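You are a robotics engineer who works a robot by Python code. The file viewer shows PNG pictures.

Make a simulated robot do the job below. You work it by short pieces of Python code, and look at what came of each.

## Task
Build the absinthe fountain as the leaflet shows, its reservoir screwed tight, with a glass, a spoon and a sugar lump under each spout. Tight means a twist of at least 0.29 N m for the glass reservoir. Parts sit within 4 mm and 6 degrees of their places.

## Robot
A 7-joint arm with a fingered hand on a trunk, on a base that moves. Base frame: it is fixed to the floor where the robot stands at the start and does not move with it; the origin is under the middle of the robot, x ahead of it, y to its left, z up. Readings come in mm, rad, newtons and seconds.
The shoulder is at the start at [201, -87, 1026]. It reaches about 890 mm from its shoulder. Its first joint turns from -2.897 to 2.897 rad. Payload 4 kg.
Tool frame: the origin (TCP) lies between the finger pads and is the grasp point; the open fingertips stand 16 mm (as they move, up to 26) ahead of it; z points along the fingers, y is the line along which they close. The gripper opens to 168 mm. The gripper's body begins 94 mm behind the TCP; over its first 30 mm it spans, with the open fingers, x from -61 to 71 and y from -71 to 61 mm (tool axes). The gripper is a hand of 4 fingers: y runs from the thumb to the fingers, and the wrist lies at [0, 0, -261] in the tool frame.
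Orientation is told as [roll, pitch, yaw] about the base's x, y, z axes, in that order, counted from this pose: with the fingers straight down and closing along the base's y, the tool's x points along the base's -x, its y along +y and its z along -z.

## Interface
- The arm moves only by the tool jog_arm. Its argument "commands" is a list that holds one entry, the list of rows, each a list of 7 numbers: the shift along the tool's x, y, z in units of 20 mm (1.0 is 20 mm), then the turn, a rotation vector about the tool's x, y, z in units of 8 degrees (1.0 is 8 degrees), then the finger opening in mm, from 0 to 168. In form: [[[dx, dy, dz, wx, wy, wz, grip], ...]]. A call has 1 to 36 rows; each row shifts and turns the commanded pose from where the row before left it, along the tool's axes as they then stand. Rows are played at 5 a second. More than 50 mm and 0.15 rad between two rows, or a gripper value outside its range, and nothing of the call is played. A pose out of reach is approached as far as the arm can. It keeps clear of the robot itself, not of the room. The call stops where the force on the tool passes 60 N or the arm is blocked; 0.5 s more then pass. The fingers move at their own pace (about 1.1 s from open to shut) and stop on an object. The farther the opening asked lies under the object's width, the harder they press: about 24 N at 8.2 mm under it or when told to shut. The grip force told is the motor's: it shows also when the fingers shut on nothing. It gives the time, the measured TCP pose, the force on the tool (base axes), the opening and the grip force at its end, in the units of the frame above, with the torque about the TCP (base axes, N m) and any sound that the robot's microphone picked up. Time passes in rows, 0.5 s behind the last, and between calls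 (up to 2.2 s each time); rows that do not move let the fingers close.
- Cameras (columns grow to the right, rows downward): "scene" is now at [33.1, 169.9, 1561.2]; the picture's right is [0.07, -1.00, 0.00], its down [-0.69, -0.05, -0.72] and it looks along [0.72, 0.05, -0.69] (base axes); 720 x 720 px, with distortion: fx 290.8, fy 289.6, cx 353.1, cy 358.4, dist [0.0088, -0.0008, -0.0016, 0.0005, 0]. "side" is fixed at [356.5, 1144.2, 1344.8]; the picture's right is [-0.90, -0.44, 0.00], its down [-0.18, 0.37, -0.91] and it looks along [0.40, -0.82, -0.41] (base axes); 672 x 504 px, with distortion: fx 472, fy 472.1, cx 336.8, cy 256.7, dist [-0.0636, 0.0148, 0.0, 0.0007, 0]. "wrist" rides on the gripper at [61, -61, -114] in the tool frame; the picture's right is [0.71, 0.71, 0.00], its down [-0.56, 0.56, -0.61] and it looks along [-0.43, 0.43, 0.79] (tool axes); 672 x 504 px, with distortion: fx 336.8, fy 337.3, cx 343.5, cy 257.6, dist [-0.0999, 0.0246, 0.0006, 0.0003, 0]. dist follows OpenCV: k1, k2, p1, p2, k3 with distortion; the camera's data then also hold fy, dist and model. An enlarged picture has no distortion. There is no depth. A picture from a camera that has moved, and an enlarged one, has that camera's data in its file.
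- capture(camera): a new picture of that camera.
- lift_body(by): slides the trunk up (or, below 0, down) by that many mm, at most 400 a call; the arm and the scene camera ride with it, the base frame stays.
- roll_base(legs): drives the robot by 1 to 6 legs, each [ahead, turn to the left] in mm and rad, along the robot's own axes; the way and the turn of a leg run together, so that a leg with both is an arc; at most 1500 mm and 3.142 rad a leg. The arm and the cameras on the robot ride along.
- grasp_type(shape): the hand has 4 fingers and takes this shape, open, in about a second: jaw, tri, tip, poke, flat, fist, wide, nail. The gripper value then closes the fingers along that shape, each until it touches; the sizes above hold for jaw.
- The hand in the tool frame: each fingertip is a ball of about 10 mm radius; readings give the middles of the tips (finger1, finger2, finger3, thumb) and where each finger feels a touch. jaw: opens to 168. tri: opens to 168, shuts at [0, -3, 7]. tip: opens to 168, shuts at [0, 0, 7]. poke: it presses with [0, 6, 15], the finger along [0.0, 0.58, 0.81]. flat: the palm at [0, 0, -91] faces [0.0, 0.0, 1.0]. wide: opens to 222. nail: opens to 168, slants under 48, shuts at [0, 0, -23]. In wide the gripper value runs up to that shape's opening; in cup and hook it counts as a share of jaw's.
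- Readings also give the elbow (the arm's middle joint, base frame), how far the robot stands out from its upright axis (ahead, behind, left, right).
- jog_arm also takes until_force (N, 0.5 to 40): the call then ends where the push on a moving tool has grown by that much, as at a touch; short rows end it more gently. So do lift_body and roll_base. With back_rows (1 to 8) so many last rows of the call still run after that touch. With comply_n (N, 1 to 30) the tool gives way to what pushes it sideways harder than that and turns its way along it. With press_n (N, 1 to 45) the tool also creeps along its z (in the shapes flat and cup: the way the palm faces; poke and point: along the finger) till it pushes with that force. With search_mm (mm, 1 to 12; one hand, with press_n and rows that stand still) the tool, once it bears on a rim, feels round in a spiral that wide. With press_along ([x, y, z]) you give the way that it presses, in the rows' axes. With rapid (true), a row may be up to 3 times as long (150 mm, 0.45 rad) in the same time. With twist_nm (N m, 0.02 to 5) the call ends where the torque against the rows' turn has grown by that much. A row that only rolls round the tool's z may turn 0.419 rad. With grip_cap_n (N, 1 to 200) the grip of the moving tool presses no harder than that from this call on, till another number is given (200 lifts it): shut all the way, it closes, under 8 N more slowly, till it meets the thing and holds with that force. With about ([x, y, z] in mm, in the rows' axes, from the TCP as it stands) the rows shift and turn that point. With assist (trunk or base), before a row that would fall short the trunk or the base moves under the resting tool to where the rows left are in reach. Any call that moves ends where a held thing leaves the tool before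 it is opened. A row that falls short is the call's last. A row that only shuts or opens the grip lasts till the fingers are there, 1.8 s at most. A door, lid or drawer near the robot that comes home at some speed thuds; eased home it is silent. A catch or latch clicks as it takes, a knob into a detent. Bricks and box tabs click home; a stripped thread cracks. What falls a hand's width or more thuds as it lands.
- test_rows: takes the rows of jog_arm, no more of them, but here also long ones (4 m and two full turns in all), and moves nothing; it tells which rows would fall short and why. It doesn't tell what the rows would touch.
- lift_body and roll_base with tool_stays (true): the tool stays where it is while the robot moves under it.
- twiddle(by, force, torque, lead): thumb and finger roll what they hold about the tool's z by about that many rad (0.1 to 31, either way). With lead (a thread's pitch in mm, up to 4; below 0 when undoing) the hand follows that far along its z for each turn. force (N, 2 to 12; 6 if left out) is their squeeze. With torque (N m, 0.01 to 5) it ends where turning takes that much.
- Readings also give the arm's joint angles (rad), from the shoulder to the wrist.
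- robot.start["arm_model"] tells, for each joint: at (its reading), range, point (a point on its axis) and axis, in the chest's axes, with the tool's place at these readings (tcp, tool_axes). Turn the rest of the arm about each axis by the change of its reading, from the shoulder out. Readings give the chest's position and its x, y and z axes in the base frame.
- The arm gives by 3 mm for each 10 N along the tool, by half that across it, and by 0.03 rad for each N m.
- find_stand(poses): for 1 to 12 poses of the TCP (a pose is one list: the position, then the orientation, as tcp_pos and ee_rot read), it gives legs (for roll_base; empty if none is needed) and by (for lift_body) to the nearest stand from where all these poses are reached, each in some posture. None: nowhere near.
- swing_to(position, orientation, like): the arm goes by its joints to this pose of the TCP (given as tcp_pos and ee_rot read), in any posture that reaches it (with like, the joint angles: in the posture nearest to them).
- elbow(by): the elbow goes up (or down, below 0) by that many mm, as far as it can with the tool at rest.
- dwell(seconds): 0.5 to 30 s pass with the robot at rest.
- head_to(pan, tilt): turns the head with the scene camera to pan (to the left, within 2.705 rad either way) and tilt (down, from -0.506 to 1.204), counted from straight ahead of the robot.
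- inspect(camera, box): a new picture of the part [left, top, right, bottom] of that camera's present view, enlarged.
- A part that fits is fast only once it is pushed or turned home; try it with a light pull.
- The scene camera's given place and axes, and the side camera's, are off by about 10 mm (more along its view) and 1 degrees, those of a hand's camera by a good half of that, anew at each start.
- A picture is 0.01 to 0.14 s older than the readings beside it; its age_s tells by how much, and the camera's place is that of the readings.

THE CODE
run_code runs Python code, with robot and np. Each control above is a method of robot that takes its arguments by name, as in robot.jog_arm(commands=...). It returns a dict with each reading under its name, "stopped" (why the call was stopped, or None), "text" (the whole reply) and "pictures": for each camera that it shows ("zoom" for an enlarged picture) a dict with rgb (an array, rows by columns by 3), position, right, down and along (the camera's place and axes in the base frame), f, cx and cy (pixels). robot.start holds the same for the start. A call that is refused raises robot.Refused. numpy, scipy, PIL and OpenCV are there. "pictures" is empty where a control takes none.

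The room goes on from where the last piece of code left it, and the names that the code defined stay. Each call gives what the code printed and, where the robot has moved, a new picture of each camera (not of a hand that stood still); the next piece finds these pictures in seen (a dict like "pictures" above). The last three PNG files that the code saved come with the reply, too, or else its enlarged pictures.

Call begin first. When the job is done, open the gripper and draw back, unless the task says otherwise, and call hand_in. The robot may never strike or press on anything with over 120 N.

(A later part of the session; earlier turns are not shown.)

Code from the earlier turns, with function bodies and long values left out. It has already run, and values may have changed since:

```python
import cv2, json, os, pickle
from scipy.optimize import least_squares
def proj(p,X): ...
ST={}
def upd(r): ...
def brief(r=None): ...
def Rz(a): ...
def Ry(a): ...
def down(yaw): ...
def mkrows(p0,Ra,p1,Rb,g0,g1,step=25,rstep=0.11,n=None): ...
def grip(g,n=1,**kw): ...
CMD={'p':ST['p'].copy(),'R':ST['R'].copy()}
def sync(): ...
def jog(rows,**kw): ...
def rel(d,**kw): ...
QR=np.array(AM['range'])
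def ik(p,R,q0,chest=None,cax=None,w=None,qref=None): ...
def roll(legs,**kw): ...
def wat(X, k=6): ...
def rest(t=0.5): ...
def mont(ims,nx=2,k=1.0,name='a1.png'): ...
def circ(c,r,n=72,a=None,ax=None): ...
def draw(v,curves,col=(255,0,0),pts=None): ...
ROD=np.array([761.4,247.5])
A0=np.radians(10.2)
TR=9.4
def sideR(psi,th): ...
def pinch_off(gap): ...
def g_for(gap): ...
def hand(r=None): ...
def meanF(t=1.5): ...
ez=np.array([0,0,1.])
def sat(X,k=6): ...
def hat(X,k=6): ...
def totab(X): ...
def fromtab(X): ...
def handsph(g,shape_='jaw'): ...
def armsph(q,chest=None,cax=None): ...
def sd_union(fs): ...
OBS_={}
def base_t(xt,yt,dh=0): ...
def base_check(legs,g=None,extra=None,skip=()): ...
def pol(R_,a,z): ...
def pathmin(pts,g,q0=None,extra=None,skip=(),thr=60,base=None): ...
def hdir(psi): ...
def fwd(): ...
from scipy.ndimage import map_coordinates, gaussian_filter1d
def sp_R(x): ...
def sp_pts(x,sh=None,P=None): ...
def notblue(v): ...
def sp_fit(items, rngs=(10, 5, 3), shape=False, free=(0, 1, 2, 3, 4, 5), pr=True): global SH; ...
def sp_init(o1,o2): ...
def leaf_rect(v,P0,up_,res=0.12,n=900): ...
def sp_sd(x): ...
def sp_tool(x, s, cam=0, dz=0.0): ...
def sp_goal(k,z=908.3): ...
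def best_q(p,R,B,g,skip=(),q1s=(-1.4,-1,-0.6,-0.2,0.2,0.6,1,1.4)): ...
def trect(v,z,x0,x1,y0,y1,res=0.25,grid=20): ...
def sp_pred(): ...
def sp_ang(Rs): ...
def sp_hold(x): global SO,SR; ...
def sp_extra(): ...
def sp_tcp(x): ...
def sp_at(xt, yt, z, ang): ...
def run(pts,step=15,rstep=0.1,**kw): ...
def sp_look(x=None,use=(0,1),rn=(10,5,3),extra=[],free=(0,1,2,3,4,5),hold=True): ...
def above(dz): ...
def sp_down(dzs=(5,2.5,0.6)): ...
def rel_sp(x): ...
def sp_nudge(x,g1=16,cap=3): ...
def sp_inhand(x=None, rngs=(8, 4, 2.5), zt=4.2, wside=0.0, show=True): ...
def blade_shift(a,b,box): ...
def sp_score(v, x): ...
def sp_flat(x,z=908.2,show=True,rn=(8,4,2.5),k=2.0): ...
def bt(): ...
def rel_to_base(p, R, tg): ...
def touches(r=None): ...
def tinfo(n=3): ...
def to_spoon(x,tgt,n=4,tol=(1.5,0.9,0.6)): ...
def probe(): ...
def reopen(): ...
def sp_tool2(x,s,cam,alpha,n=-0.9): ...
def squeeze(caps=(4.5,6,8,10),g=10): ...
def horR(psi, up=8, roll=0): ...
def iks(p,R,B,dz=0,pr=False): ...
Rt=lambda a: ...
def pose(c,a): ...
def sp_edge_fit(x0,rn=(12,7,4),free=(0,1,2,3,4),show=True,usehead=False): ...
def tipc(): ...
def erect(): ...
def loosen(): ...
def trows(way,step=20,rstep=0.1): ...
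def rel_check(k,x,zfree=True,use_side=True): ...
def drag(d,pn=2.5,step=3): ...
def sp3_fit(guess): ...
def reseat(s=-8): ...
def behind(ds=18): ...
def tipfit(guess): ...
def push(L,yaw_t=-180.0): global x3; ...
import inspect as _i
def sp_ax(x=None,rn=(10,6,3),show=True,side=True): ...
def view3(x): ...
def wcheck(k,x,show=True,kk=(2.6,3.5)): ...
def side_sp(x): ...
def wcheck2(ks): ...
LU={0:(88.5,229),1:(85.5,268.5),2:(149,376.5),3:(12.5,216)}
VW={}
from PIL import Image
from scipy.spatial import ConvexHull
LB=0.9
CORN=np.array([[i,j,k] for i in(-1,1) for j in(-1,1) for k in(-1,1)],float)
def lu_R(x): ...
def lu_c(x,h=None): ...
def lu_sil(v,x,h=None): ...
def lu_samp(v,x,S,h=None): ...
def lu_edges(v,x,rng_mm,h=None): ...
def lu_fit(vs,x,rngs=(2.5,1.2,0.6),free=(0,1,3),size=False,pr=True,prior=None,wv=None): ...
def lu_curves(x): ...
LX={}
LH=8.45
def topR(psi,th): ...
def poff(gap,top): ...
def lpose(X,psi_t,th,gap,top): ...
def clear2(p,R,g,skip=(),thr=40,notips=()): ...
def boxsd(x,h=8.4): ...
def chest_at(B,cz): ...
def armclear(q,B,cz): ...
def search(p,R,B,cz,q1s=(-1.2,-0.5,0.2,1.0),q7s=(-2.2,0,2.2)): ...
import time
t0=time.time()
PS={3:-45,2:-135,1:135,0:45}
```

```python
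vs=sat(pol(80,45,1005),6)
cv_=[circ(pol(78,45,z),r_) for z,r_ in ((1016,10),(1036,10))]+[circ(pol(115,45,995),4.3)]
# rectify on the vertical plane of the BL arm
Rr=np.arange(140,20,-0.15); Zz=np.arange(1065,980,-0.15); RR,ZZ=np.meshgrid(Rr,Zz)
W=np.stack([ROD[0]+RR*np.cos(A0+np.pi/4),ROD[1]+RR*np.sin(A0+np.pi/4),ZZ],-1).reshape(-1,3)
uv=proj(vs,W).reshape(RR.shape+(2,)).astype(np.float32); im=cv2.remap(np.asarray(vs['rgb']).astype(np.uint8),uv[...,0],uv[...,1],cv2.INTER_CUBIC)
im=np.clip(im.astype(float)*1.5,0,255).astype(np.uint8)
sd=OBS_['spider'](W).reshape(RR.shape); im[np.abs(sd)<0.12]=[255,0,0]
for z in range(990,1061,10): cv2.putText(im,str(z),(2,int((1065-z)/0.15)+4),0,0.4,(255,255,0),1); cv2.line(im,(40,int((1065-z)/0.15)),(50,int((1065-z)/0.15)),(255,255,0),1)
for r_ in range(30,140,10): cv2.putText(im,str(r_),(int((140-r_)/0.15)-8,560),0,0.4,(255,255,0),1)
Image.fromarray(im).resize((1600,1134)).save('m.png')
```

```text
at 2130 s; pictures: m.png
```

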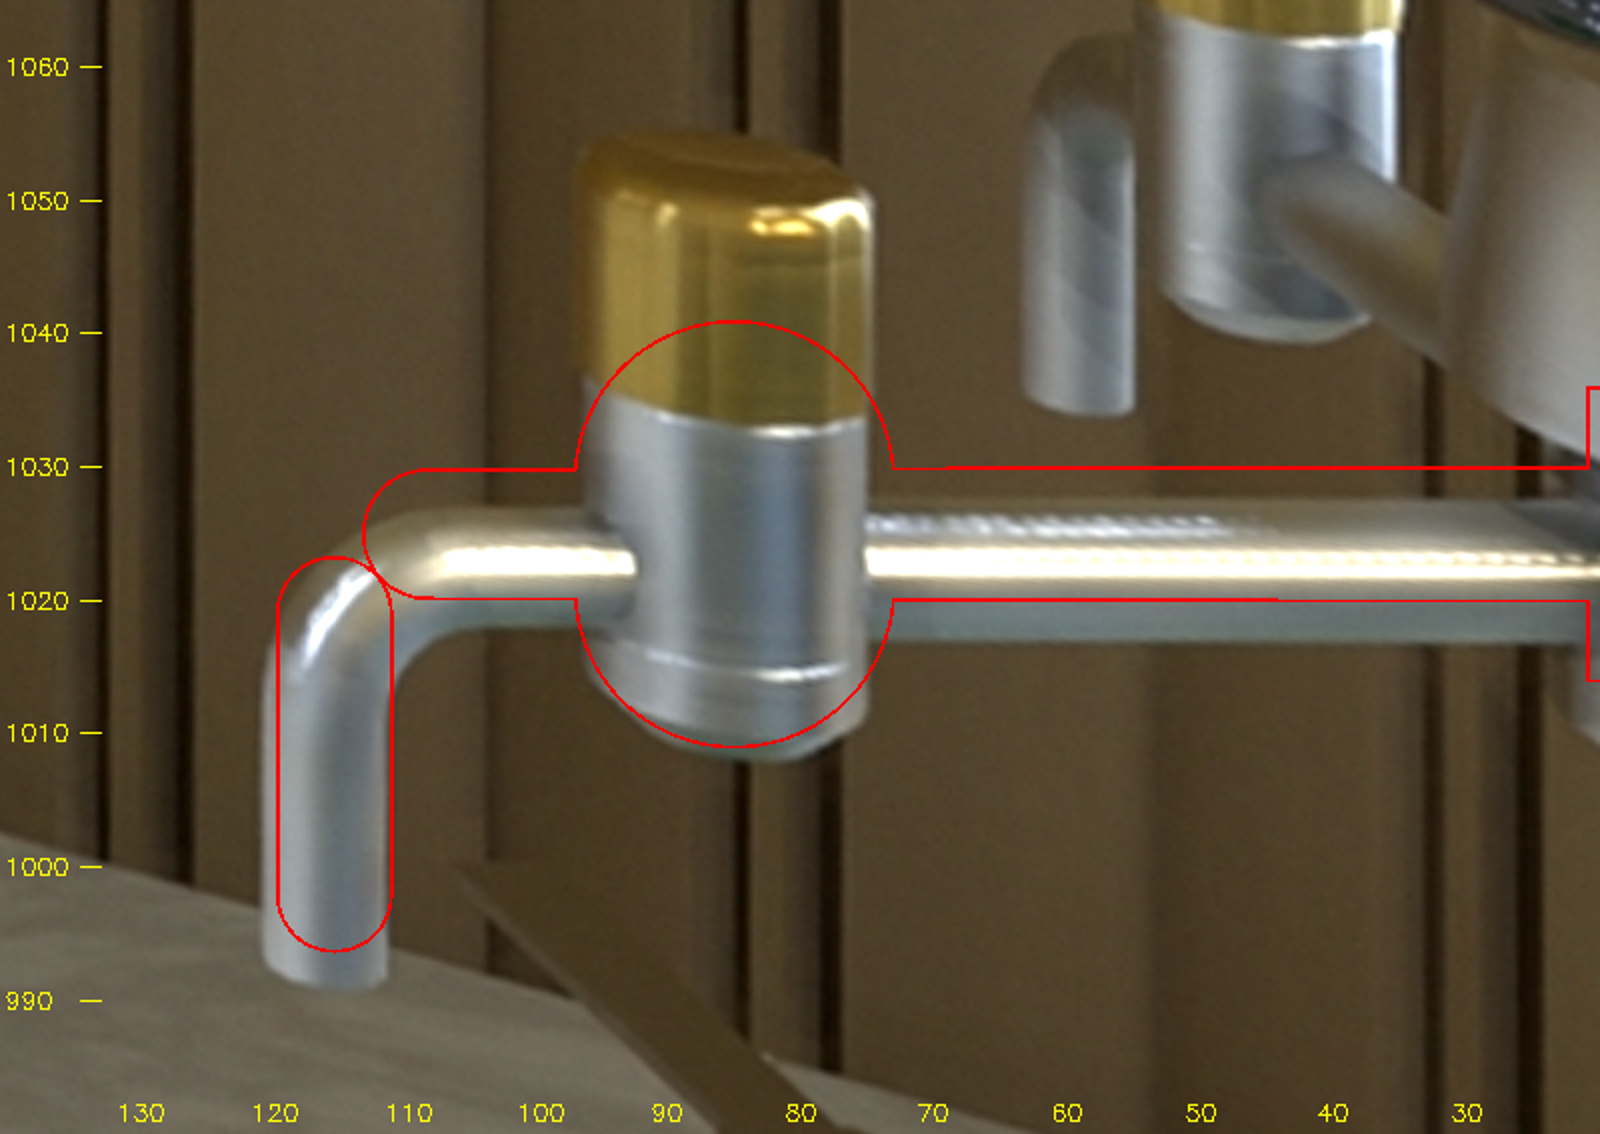

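```python
def cyl_sd(c,r,z0,z1):
    def f(X):
        q=np.c_[np.hypot(X[:,0]-c[0],X[:,1]-c[1])-r,np.maximum(z0-X[:,2],X[:,2]-z1)]; return np.linalg.norm(np.maximum(q,0),axis=1)+np.minimum(q.max(1),0)
    return f
OBS_['taps']=sd_union([cyl_sd(pol(85.5,a,0),10,1011,1054) for a in (45,135,-45,-135)]+[cyl_sd(pol(115,a,0),4.7,992,1018) for a in (45,135,-45,-135)])
def handfine(g):
    S,N=handsph(g); out=[];NN=[]
    for i in range(4):
        P_=S[9*i:9*i+9]
        for j in range(8):
            for s in (0,.33,.67): out.append(P_[j]*(1-s)+P_[j+1]*s); NN.append(N[9*i+j] if (j or not s) else 'f%d'%i)
    return np.vstack([out,S[36:]]),NN+N[36:]
def clear2(p,R,g,skip=(),thr=40,notips=(),nn=5):
    S,N=handfine(g); X=np.array(p)+S[:,:3]@R.T; out=[]
    for k,f in OBS_.items():
        if k in skip: continue
        d=f(X)-S[:,3]
        if k in notips: d=np.where([n[0] in 'tf' for n in N],99,d)
        i=np.argmin(d)
        if d[i]<thr: out.append((round(float(d[i]),1),k,N[i]))
    return sorted(out)[:nn]
for th in (54,58,60,62,65):
    for bk in (0,2.5):
        p,R=lpose(sp_goal(2,908.2+12.3)[:3]-hdir(-45)*bk,-45,th,13,1); p2,_=lpose(sp_goal(2,908.2+15.3)[:3]-hdir(-45)*bk,-45,th,20,1)
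        print(th,bk,clear2(p,R,g_for(13),thr=12),'| open+3',clear2(p2,R,g_for(20),thr=12)[:2])
    p,R=lpose(np.r_[LX[3][:2],782.5],-32.2,th,13,1); print('    pick3',clear2(p,R,g_for(13),skip=('lump3',),notips=('tray',),thr=12))
t0=time.time()
pk,Rk_=lpose(np.r_[LX[3][:2],782.5],-32.2,60,13,1); pl,Rl_=lpose(sp_goal(2,920.5)[:3],-45,60,13,1)
for xt in (-650,-750):
    for cz in (1000,900):
        print(xt,cz,search(pk,Rk_,base_t(xt,400),cz,q1s=(-1.0,-0.3),q7s=(2.2,)),search(pl,Rl_,base_t(xt,400),cz,q1s=(-1.0,-0.3),q7s=(2.2,)))
print(time.time()-t0, ST['chest position'])
```

```text
54 0 [(1.5, 'S2', 't2'), (3.2, 'G2', 't1'), (3.2, 'taps', 'k0'), (5.6, 'spider', 'k0')] | open+3 [(-4.1, 'taps', 'k0'), (-1.7, 'spider', 'k0')]
54 2.5 [(1.5, 'S2', 't2'), (3.2, 'G2', 't1'), (4.6, 'taps', 'k0'), (6.9, 'spider', 'k0')] | open+3 [(-2.8, 'taps', 'k0'), (-0.5, 'spider', 'k0')]
    pick3 [(6.6, 'tray', 'k1'), (11.2, 'table', 't1')]
58 0 [(1.5, 'S2', 't2'), (3.2, 'G2', 't1'), (7.0, 'taps', 'k0'), (9.1, 'spider', 'k0')] | open+3 [(-0.8, 'taps', 'k0'), (1.4, 'spider', 'k0')]
58 2.5 [(1.5, 'S2', 't2'), (3.2, 'G2', 't1'), (8.2, 'taps', 'k0'), (10.3, 'spider', 'k0')] | open+3 [(0.4, 'taps', 'k0'), (2.4, 'spider', 'k0')]
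    pick3 [(3.4, 'tray', 'k1'), (11.2, 'table', 't1')]
60 0 [(1.5, 'S2', 't2'), (3.2, 'G2', 't1'), (8.7, 'taps', 'k0'), (10.7, 'spider', 'k0')] | open+3 [(0.8, 'taps', 'k0'), (2.8, 'spider', 'k0')]
60 2.5 [(1.5, 'S2', 't2'), (3.2, 'G2', 't1'), (9.8, 'taps', 'k0'), (11.8, 'spider', 'k0')] | open+3 [(1.8, 'taps', 'k0'), (3.8, 'spider', 'k0')]
    pick3 [(1.8, 'tray', 'k1'), (11.2, 'table', 't1')]
62 0 [(1.5, 'S2', 't2'), (3.2, 'G2', 't1'), (10.4, 'taps', 'k0')] | open+3 [(2.2, 'taps', 'k0'), (4.1, 'spider', 'k0')]
62 2.5 [(1.5, 'S2', 't2'), (3.2, 'G2', 't1'), (11.4, 'taps', 'k0')] | open+3 [(3.2, 'taps', 'k0'), (4.5, 'S2', 't2')]
    pick3 [(0.1, 'tray', 'k1'), (9.8, 'table', 'k1')]
65 0 [(0.7, 'S2', 'f2'), (2.2, 'G2', 'f1')] | open+3 [(4.0, 'S2', 'f2'), (4.2, 'taps', 'k0')]
65 2.5 [(0.7, 'S2', 'f2'), (2.2, 'G2', 'f1')] | open+3 [(4.0, 'S2', 'f2'), (5.1, 'taps', 'k0')]
    pick3 [(-2.3, 'tray', 'k1'), (7.4, 'table', 'k1')]
-650 1000 (110, 0.65, (128, 'coupes:j5'), [-1.0, 1.57, 0.78, 1.85, -0.0, -0.53, 2.35]) (110, 0.59, (160, 'spider:j5'), [-1.0, 1.59, 0.96, 0.91, 0.17, 0.22, 2.42])
-650 900 (110, 0.65, (119, 'coupes:j5'), [-1.0, 1.57, 0.5, 1.87, -0.0, -0.28, 2.35]) (110, 0.54, (126, 'coupes:elbow'), [-1.0, 1.59, 0.96, 0.58, 0.2, 0.56, 2.35])
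-750 1000 (110, 0.55, (116, 'coupes:j5'), [-1.0, 1.43, 1.02, 1.34, 0.12, -0.26, 2.45]) (110, 0.5, (160, 'spider:j5'), [-0.3, 0.68, 0.88, 1.07, 0.35, 0.17, 2.51])
-750 900 (110, 0.57, (111, 'coupes:j5'), [-1.0, 1.43, 0.79, 1.37, 0.11, -0.06, 2.43]) (110, 0.62, (152, 'S3:j5'), [-0.3, 0.68, 0.83, 0.81, 0.4, 0.46, 2.39])
1.5805962085723877 [-215.1, 475.6, 843.3]
at 2130 s; pictures: none, as the robot has not moved
```

```python
TH=61; TOP=1
grip(g_for(28),5,grip_cap_n=5)
r=upd(robot.lift_body(by=110)); sync()
pk,Rk_=lpose(np.r_[LX[3][:2],782.5],-32.2,TH,28,TOP)
pre=pk+ez*110-hdir(-32.2)*50-hdir(0)*237
w=[(ST['p'],ST['R']),(pre,Rk_)]; print(totab(pre),pathmin(w,g_for(28),thr=80))
run(w[1:],step=20); brief()
lg=[[237,0]]
if base_check(lg): roll(lg)
brief(); print(totab(ST['p']))
```

```text
[-262.98  239.35  916.36] ([], np.float64(0.0), array([-0.84,  1.33,  0.23,  2.04,  0.07, -0.2 ,  2.41]))
t 2137.6 tcp [459.7 438.7 918.2] rot [-0.906, 0.663, 1.645] F [-0.9  0.   1. ] M [-0.03, -0.02, -0.02] w 48.3 gf 0.0 q [-0.82, 1.31, 0.21, 2.06, 0.06, -0.19, 2.4] 
base ymin 129 xmin -1182 leg 235 [(47.9, 'S3', 't0')] end [-684.93  397.1 ] 0.002
base [10.0, 519.4, 0.197]
t 2139.3 tcp [685.2 489.6 917.6] rot [-0.904, 0.663, 1.658] F [0.3 0.  0.6] M [0.0, -0.02, 0.0] w 48.3 gf 0.0 q [-0.82, 1.31, 0.21, 2.06, 0.06, -0.19, 2.4] 
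[-32.12 251.77 917.6 ]
at 2139 s; pictures: scene, wrist, side
```

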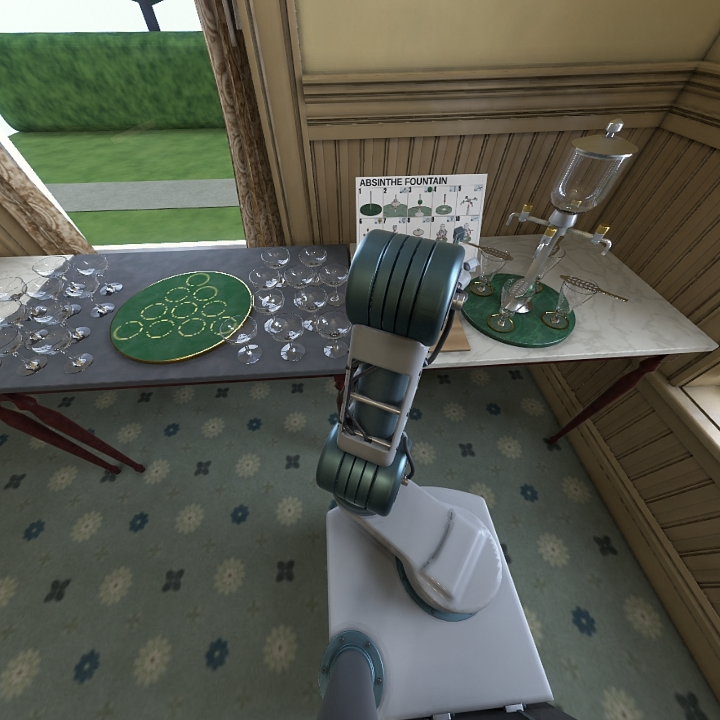

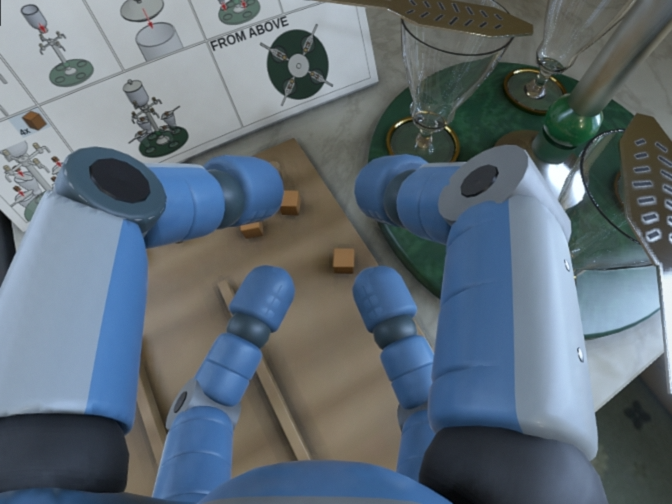

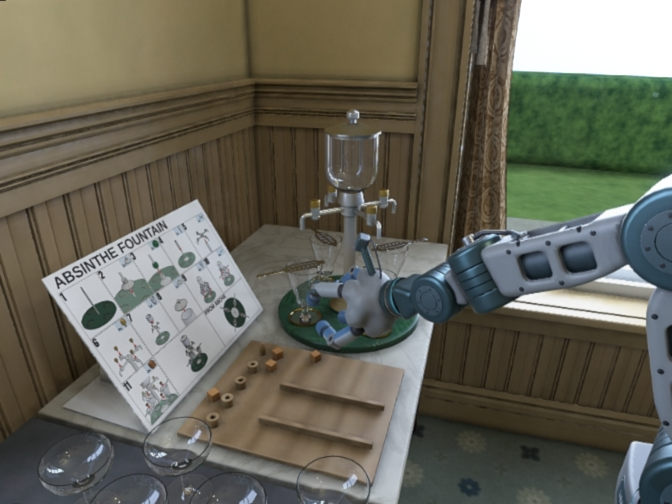

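```python
GAP=28
def ppt(gap=None): return ST['p']+ST['R']@poff(GAP if gap is None else gap,TOP)
def lrel(x,gap=None):
    # pinch point in the frame of the approach (ahead, left, up), from the lump's centre
    a=ST['R'][:,2].copy(); a[2]=0; a/=np.linalg.norm(a); l=np.cross(ez,a); d=ppt(gap)-x[:3]
    yw=(np.degrees(np.arctan2(a[1],a[0])-x[3])+45)%90-45
    return np.array([d@a,d@l,d[2],yw]).round(2)
def lview(x,side=True,fit=True,free=(0,1,3),kw=5,rngs=(2.5,1.2,0.6),head=False):
    v=wat(x[:3],kw); vs=sat(x[:3],6)
    if fit: x=lu_fit([v],x,free=free,rngs=rngs)
    print('pinch-lump',lrel(x))
    ims=[draw(v,lu_curves(x),pts=[ppt()]),draw(vs,lu_curves(x),pts=[ppt()])]
    if head: ims.append(draw(hat(x[:3],6),lu_curves(x),pts=[ppt()])[100:604,24:])
    mont(ims,2,1.4,'m.png'); return x
w=[(ST['p'],ST['R']),(pk+ez*22,Rk_)]; print(pathmin(w,g_for(28),thr=40))
run(w[1:],step=12); rest(0.5); brief()
xl=lview(LX[3])
```

```text
([(12.3, 'lump3', 't1'), (23.5, 'tray', 't1'), (23.6, 'plate', 't1'), (29.8, 'railR', 'k2'), (33.2, 'table', 't1')], np.float64(0.0), array([-0.72,  1.21,  0.56,  1.9 ,  0.08, -0.38,  2.43]))
t 2142.4 tcp [738.5 459.4 829.6] rot [-0.904, 0.663, 1.639] F [ 0.  -0.2 -0.4] M [0.0, -0.03, -0.02] w 48.3 gf 0.1 q [-0.71, 1.2, 0.55, 1.91, 0.08, -0.38, 2.43] 
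lump tab [ 11.33 215.59 778.3 ] ang [-32.3   0.    0. ] h 8.45 n [54] med 0.33
pinch-lump [-0.61 -0.51 27.46  0.18]
at 2142 s; pictures: scene, wrist, side, m.png
```

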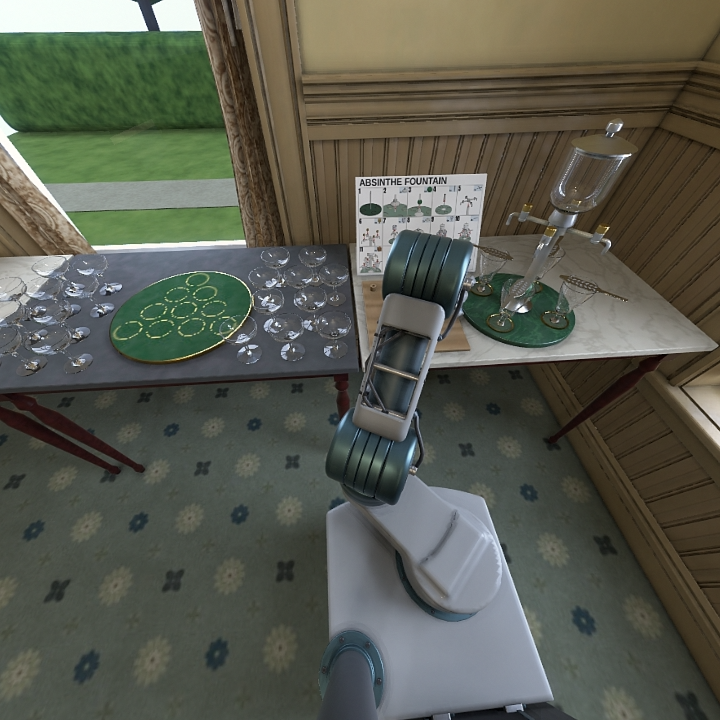

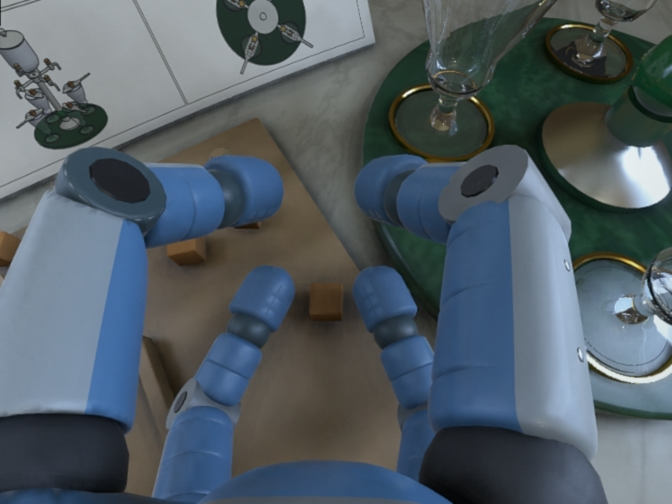

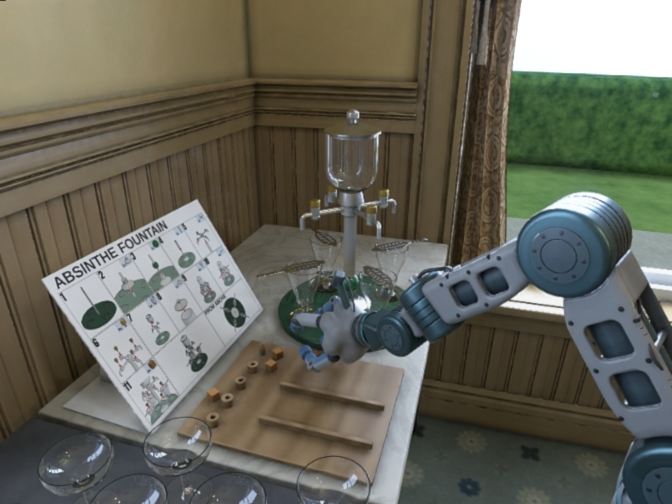

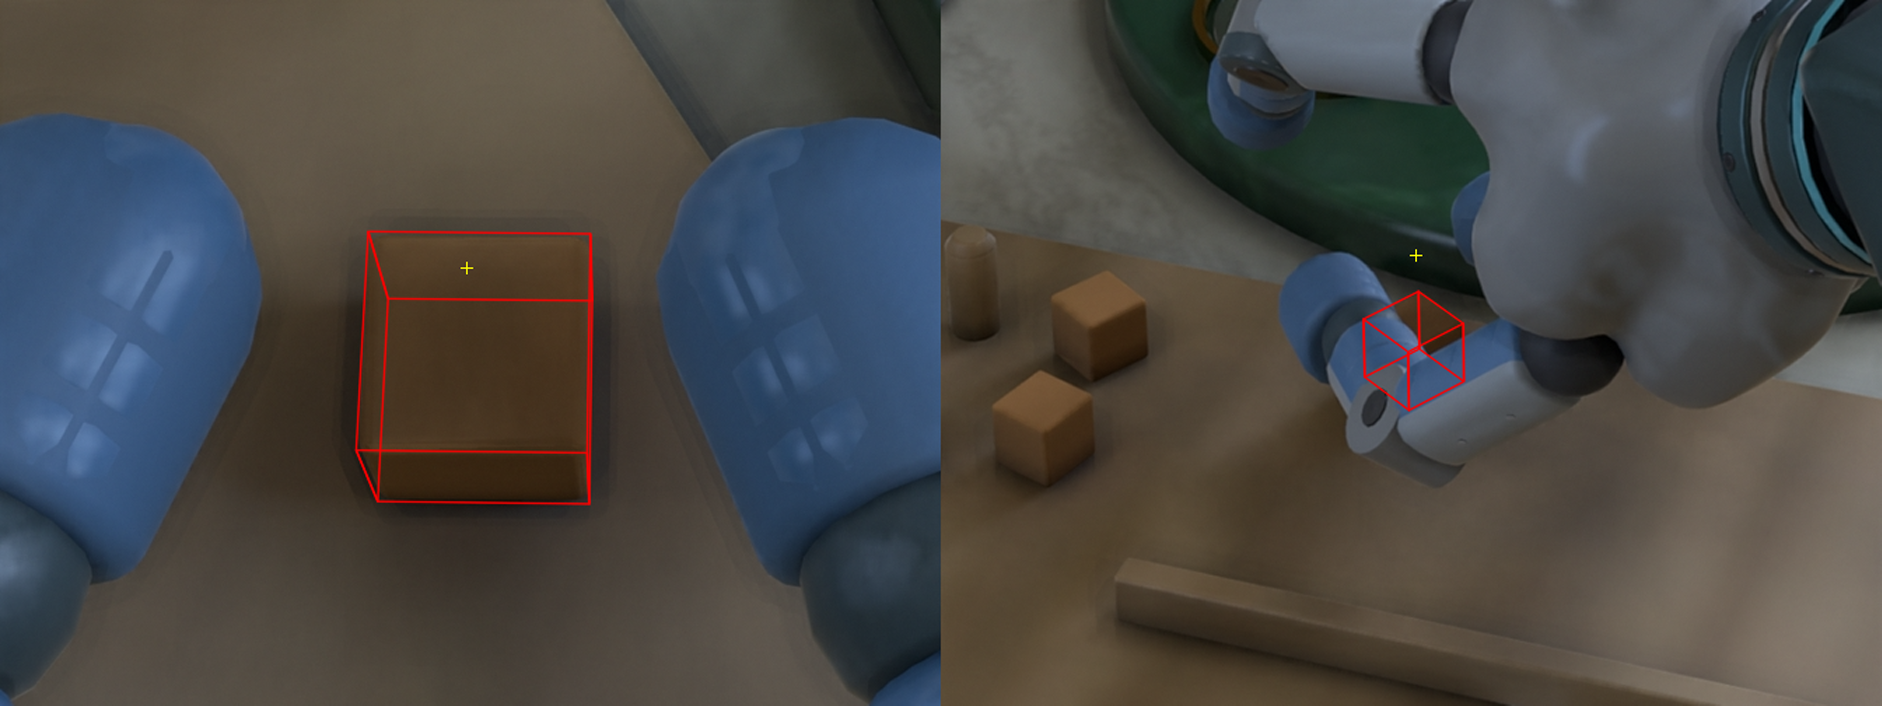

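```python
def gap_to(g1,n=3,extra=np.zeros(3),hold=1,**kw):
    global GAP
    d=-CMD['R']@(poff(g1,TOP)-poff(GAP,TOP))+extra
    r=jog(mkrows(CMD['p'],CMD['R'],CMD['p']+d,CMD['R'],g_for(GAP),g_for(g1),n=n)+[[0,0,0,0,0,0,g_for(g1)]]*hold,**kw); GAP=g1; return r
gap_to(23,3)
tg=np.r_[xl[:2],787]-hdir(-32.2)*1.0
rel(tg-ppt(),step=4,check=False); rest(0.5); print(lrel(xl))
for i in range(8):
    r=rel(-ez*1.0,step=1,check=False); F,M=meanF(0.5); print(round(ppt()[2],1),round((CMD['p']+CMD['R']@poff(GAP,TOP))[2],1),F,M,touches())
    if F[2]>1.8: break
```

```text
[-1.29 -0.09 10.44  0.18]
789.0 786.6 [-0.1 -0.1 -0.4] [ 0.   -0.01  0.02] [None, None, None, None]
786.8 785.6 [0.2 0.4 0.1] [ 0.04 -0.01  0.01] [None, None, None, None]
785.5 784.6 [-0.5 -0.6  0.2] [0.01 0.02 0.03] [None, None, None, None]
785.1 783.6 [-0.2 -0.1 -0.7] [0.   0.03 0.01] [None, None, None, None]
783.7 782.6 [ 0.3 -0.2  0.1] [ 0.02 -0.04 -0.03] [None, None, None, None]
783.2 781.6 [-0.1  1.3  0.1] [-0.02  0.02  0.01] [None, None, None, None]
781.5 780.6 [-0.6  0.6  0.3] [-0.04 -0.04 -0.02] [None, None, None, None]
780.6 779.6 [-0.2  1.4  1.4] [ 0.07 -0.02  0.  ] [None, [-6.2, 36.9, 10.7], [-37.3, 6.1, 10.8], None]
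at 2154 s; pictures: scene, wrist, side
```

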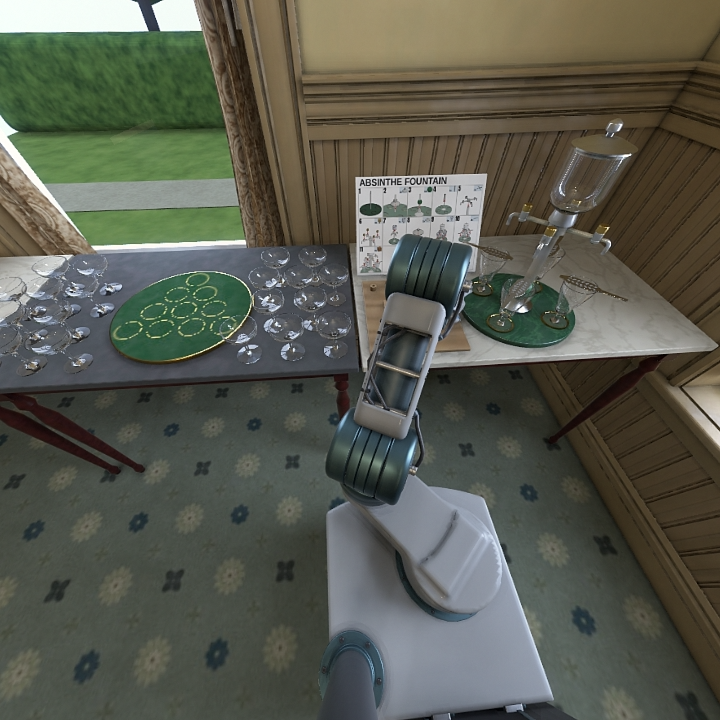

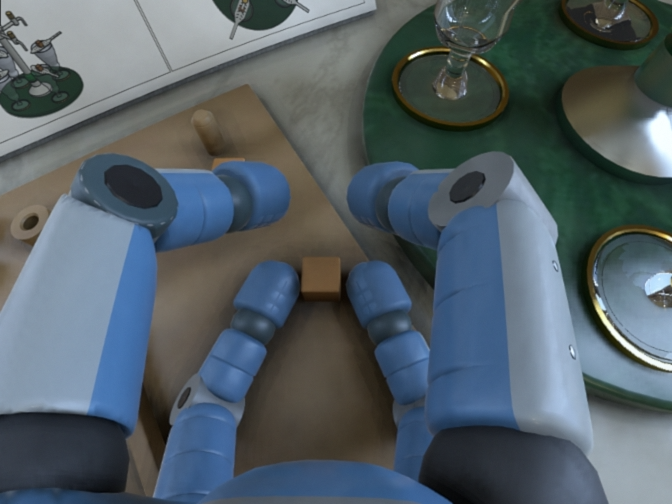

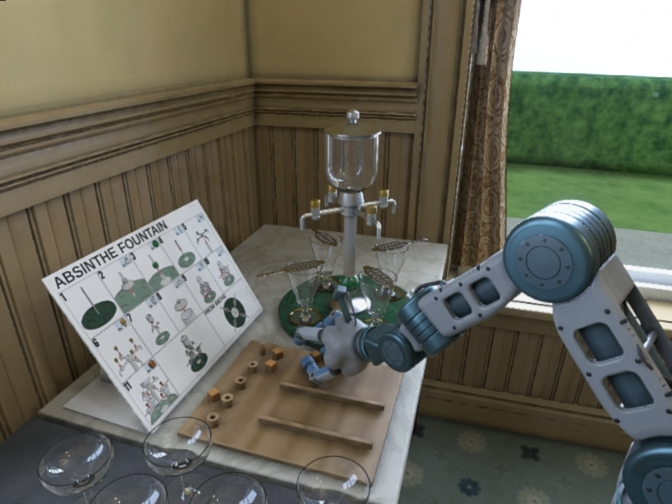

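```python
rel(ez*2.6,step=1.3,check=False); rest(0.5); print(ppt()[2],lrel(xl))
for g1 in (19,16.5,14):
    gap_to(g1,2,grip_cap_n=4,hold=2); print(g1,round(ppt()[2],1)); hand()
xl=lview(xl,free=(0,1,3))
```

```text
782.0390757227361 [-0.81  0.32  3.74  0.18]
19 782.3
w 34.8 gf 0.0 tips [[27.7, 0.2, 7.1], [0.2, 26.3, 6.9], [-26.9, -0.3, 7.2], [0.0, -26.0, 5.9]] touch []
16.5 782.1
w 31.5 gf 0.1 tips [[24.9, -0.4, 5.3], [0.0, 24.7, 6.7], [-24.9, -0.6, 6.6], [-0.3, -25.2, 6.6]] touch []
14 783.0
w 29.0 gf 0.0 tips [[21.7, 0.3, 5.6], [-0.3, 24.4, 7.2], [-24.0, 0.2, 8.0], [0.3, -22.7, 6.3]] touch ['touch: [-, [-5.9, 17.5, 7.4], [-18.0, 6.0, 6.9], -]']
lump tab [ 11.26 214.45 778.3 ] ang [-31.8   0.    0. ] h 8.45 n [29] med 0.46
pinch-lump [-1.17  0.39  4.67 -0.33]
at 2159 s; pictures: scene, wrist, side, m.png
```

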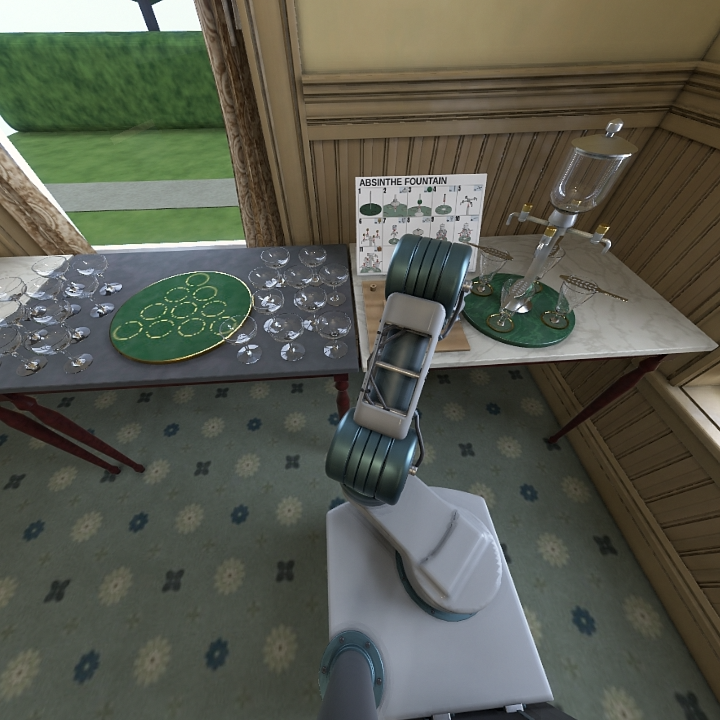

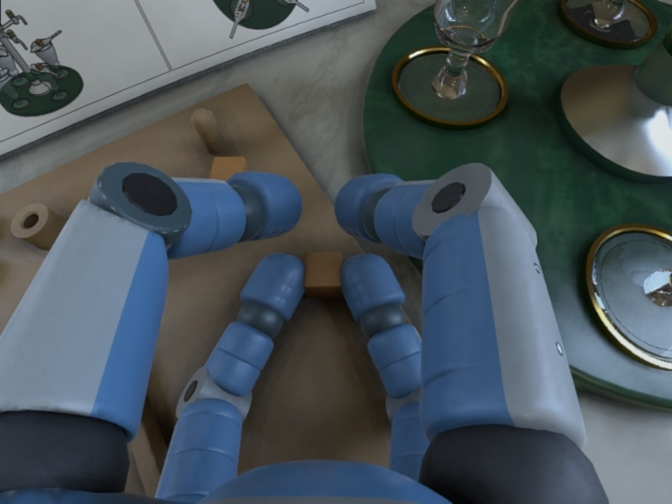

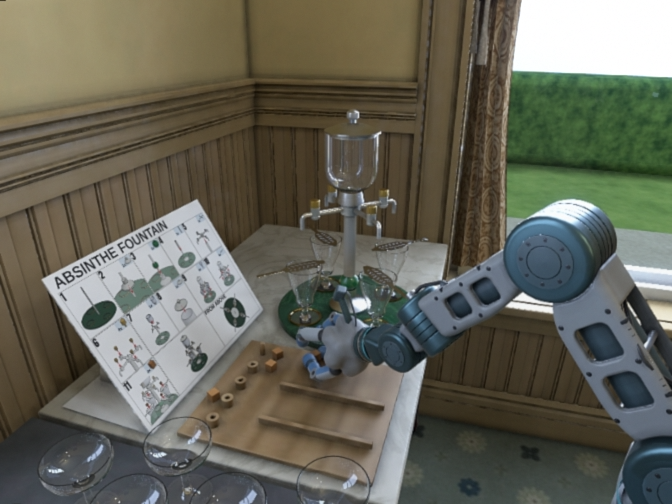

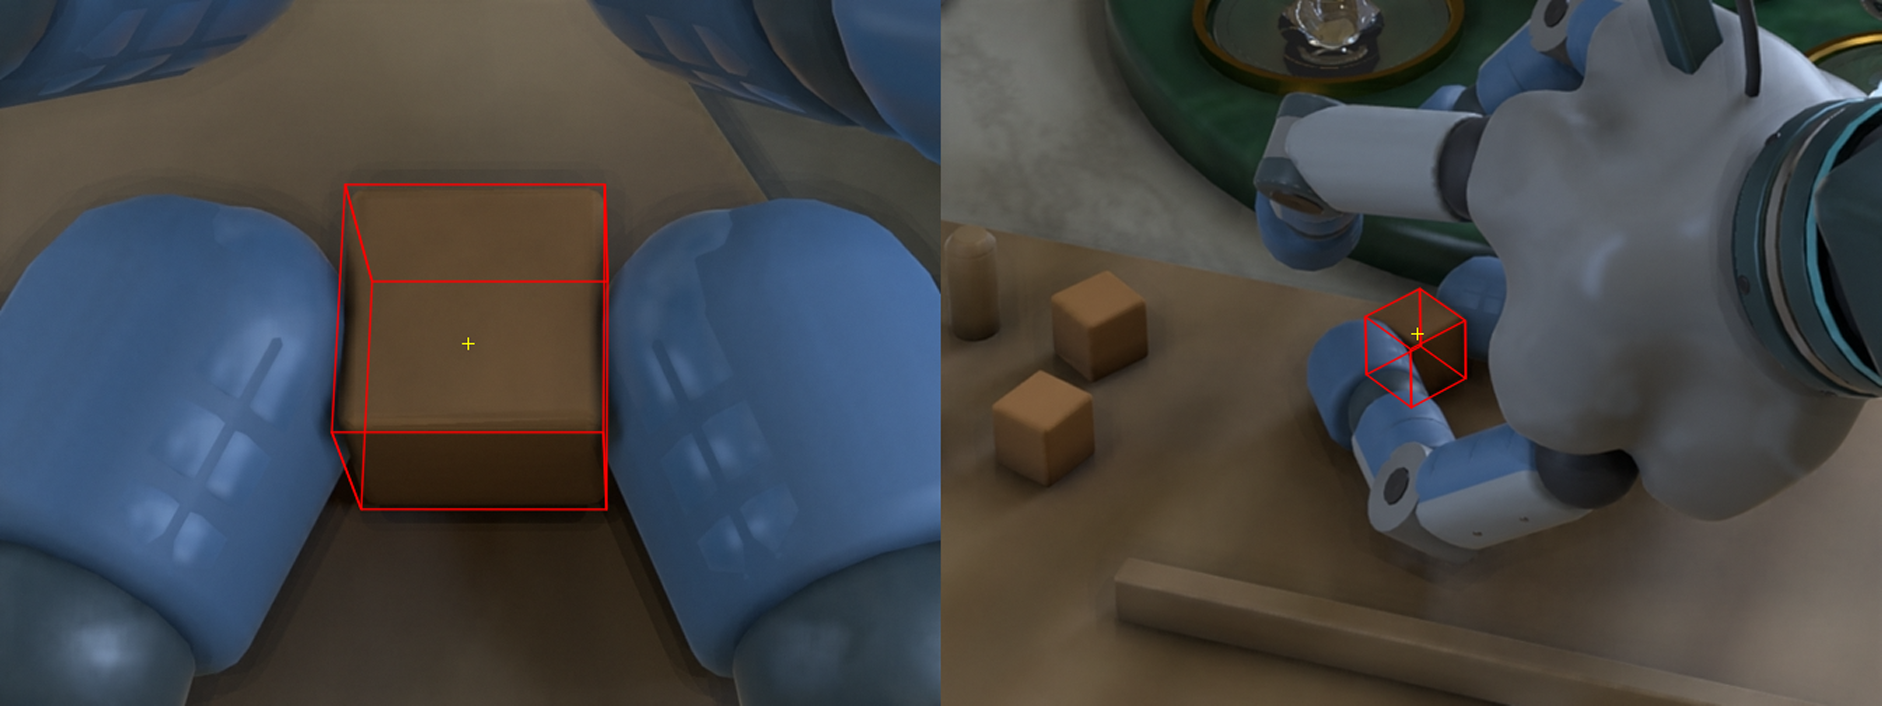

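```python
GAP=15
grip(g_for(14)-4,5,grip_cap_n=4); hand()
def lu_hold(x):
    global LO,LR
    LO=ST['R'].T@(x[:3]-ST['p']); LR=ST['R'].T@lu_R(x)
def lu_pred(): return np.r_[ST['p']+ST['R']@LO, sp_ang(ST['R']@LR)]
def lu_tcp(x):
    R=lu_R(x)@LR.T; return x[:3]-R@LO,R
xl=lview(xl,free=(0,1,3)); lu_hold(xl); LO0=LO.copy()
rel(ez*25,step=4,check=False); rest(0.6); hand()
x=lu_pred(); v=wat(x[:3],5); vs=sat(x[:3],6)
x2=lu_fit([v,vs],x,free=(0,1,2,3,4,5),wv=(1,0.5),rngs=(1.5,0.8,0.5)); print('moved',x2[:3]-x[:3],np.degrees(x2[3:]-x[3:]))
mont([draw(v,lu_curves(x)),draw(vs,lu_curves(x)),draw(v,lu_curves(x2)),draw(vs,lu_curves(x2))],2,1.3,'m.png')
```

```text
w 26.8 gf 4.2 tips [[16.9, 0.1, 4.3], [0.0, 22.9, 6.9], [-21.9, -0.3, 7.7], [0.4, -20.4, 4.7]] touch ['touch: [-, [-5.2, 16.3, 7.0], [-16.6, 4.3, 7.7], -]']
lump tab [ 11.82 214.26 778.3 ] ang [-33.1   0.    0. ] h 8.45 n [23] med 0.86
pinch-lump [-1.98  0.26  4.23  0.92]
w 26.8 gf 3.7 tips [[16.9, 0.1, 4.3], [0.0, 22.9, 6.9], [-21.9, -0.3, 7.7], [0.4, -20.4, 4.7]] touch ['touch: [-, [-4.6, 16.5, 7.1], [-16.8, 4.6, 7.2], -]']
lump tab [ 11.23 214.83 804.39] ang [-31.7   1.2  -0.4] h 8.45 n [25, 16] med 0.17
moved [-1.08  0.16  2.19] [ 1.31  1.15 -0.43]
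at 2163 s; pictures: scene, wrist, side, m.png
```

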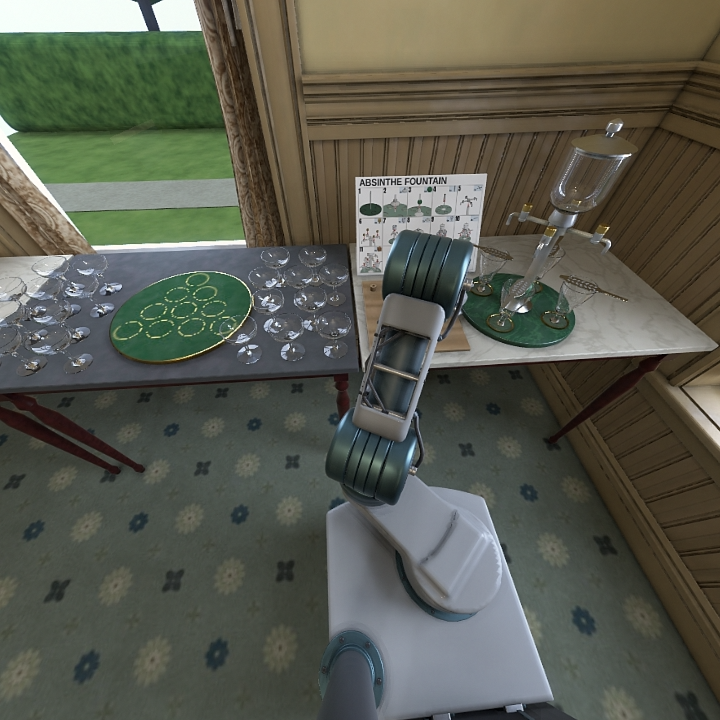

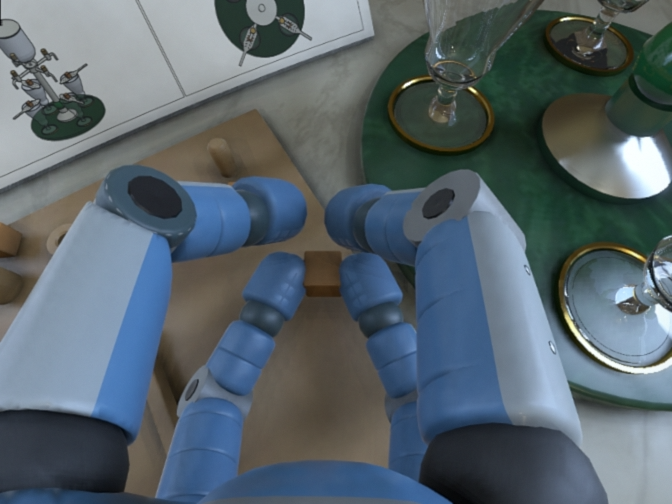

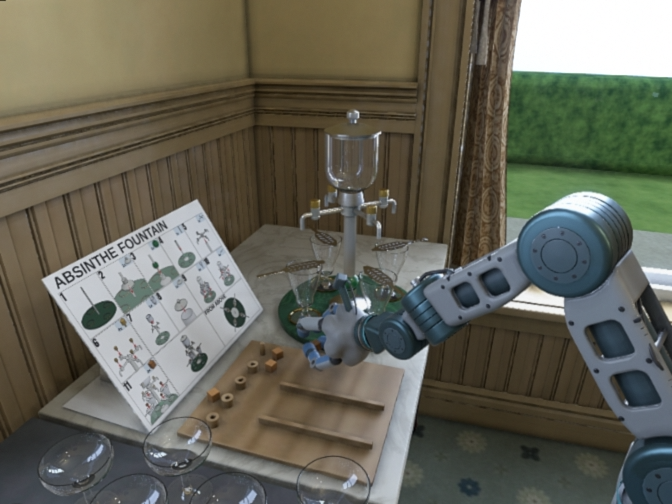

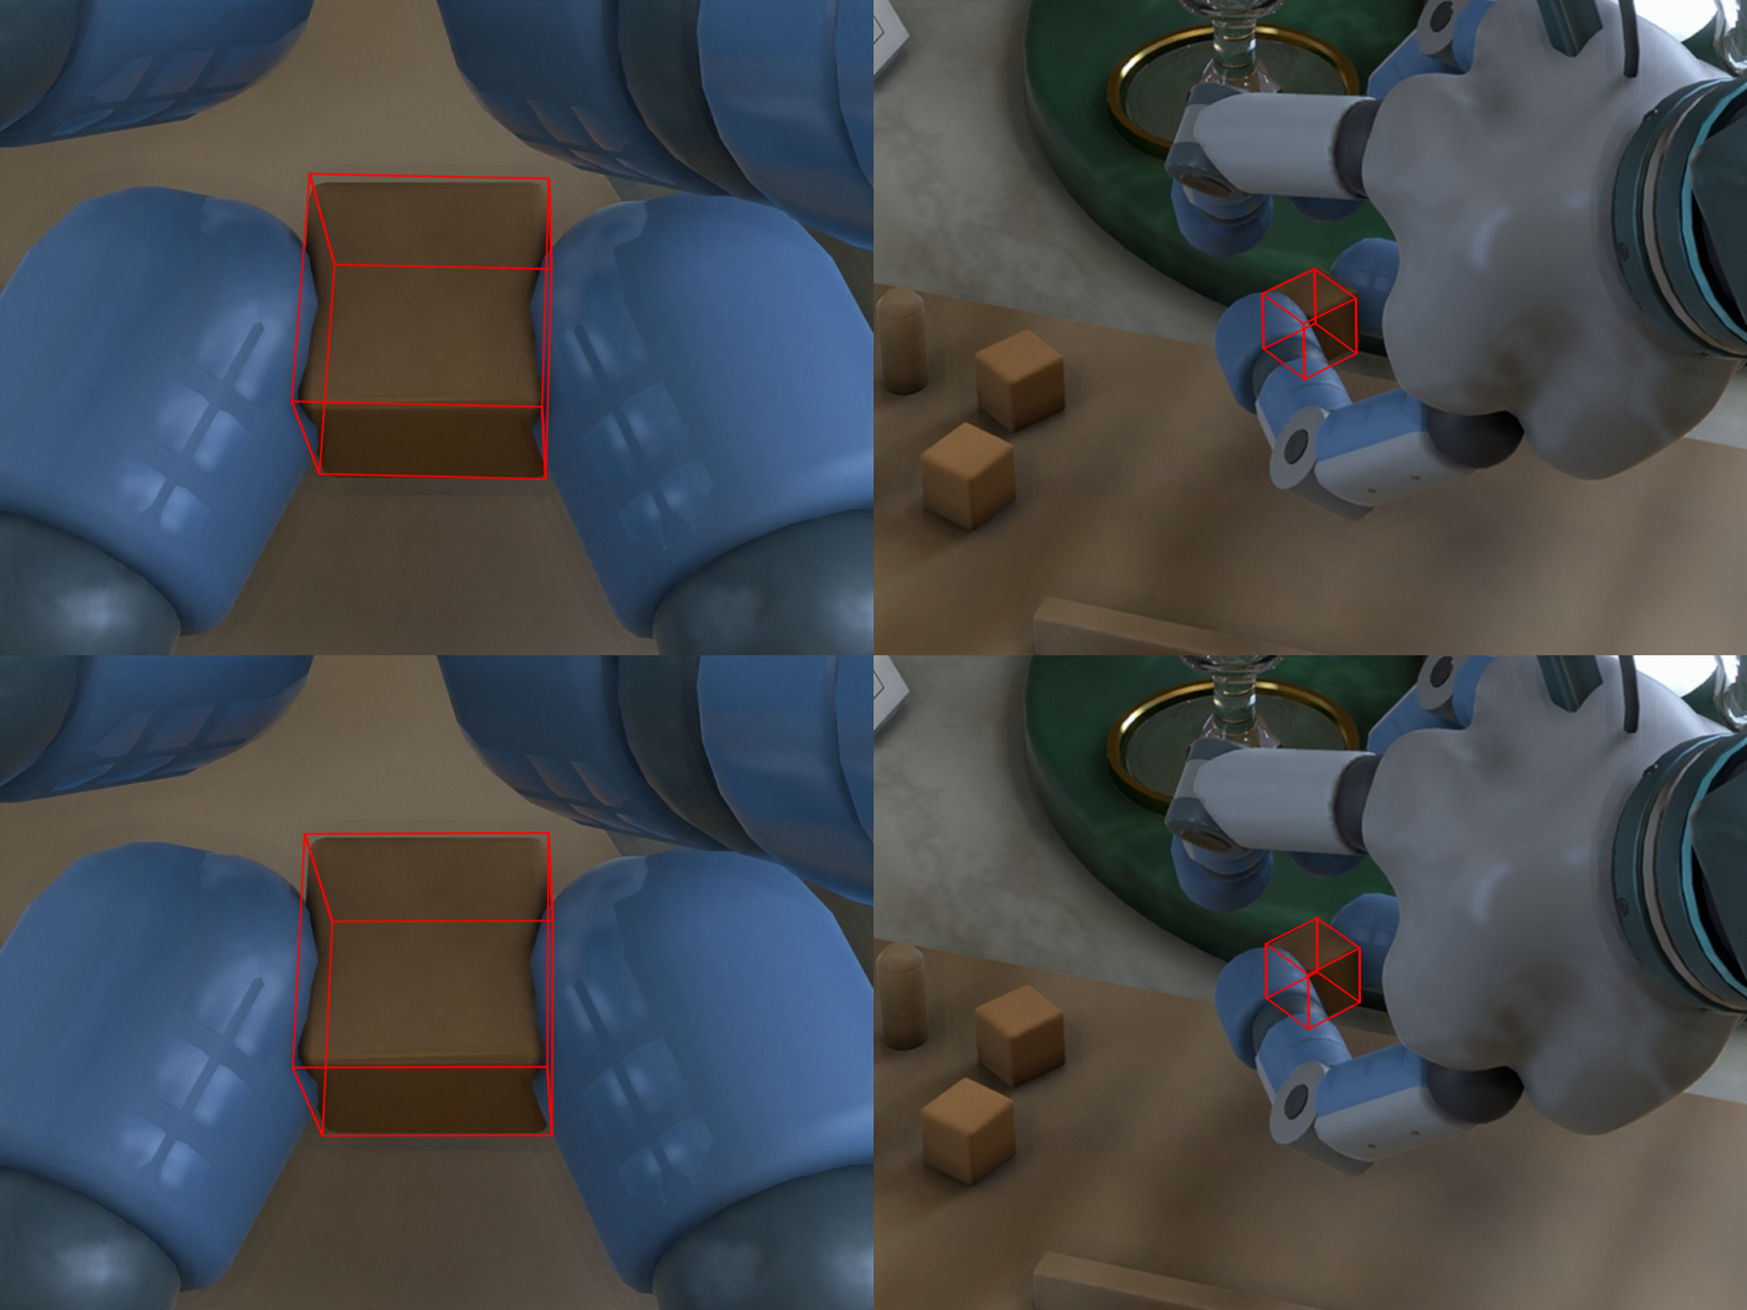

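```python
xm=x2.copy(); xm[:3]=0.5*(x[:3]+x2[:3]); xm[4:]=0; lu_hold(xm)
OBS_.pop('lump3')
def lu_extra(): return np.c_[LO+(CORN*6.4)@LR.T,np.full(8,3.0)]
def lu_goal(k,psi,dz=0,bk=0): return np.r_[sp_goal(k,908.2+8.35+dz)[:3]-hdir(psi)*bk,A0+np.radians(psi),0,0]
K=2; PSI=-45
p1,R1=lu_tcp(lu_goal(K,PSI,8,125)); p2,R2=lu_tcp(lu_goal(K,PSI,7,70)); p3,R3=lu_tcp(lu_goal(K,PSI,3,0))
w=[(ST['p'],ST['R']),(ST['p']+ez*100-hdir(-32)*10,ST['R']),(p1,R1),(p2,R2)]
print(pathmin(w,28,extra=lu_extra(),thr=50)); print(clear2(p3,R3,27,thr=20)); trows(w+[(p3,R3)])
run(w[1:],step=12,rstep=0.06); rest(0.6); brief(); hand()
x=lu_pred(); Gk=sp_goal(K)
v=wat(Gk[:3]-hdir(PSI)*30,2.5); vs=sat(Gk[:3]+ez*40,6)
mont([draw(v,lu_curves(x)+[sp_pts(Gk)]),draw(vs,lu_curves(x)+[sp_pts(Gk)])],2,1.4,'m.png')
```

```text
([(23.8, 'G2', 'held'), (23.9, 'tray', 'held'), (29.5, 'plate', 't1'), (31.7, 'G3', 'k1'), (33.6, 'table', 'held'), (33.9, 'railR', 'k2'), (44.0, 'S2', 'held'), (49.4, 'lump0', 't2')], np.float64(0.0), array([-0.58,  1.05,  0.47,  1.58,  0.3 ,  0.06,  2.51]))
[(4.3, 'S2', 't1'), (6.0, 'G2', 't1'), (7.2, 'taps', 'k0'), (9.0, 'spider', 'k0')]
16
every row is in reach
fingertips at the last pose, as now bent (base frame): [[828.0, 328.0, 951.0], [817.0, 331.0, 925.0], [835.0, 356.0, 925.0], [845.0, 348.0, 953.0]]
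t 2169.1 tcp [769.8 380.9 945.6] rot [-0.901, 0.658, 1.412] F [-0.5 -0.2 -0.2] M [-0.05, -0.02, 0.01] w 26.8 gf 3.7 q [-0.56, 1.03, 0.46, 1.59, 0.29, 0.05, 2.52] 
w 26.8 gf 3.7 tips [[16.9, 0.1, 4.3], [0.0, 22.9, 6.9], [-21.9, -0.3, 7.7], [0.4, -20.4, 4.7]] touch ['touch: [-, [-5.1, 16.5, 7.2], [-16.8, 4.8, 7.5], -]']
at 2169 s; pictures: scene, wrist, side, m.png
```

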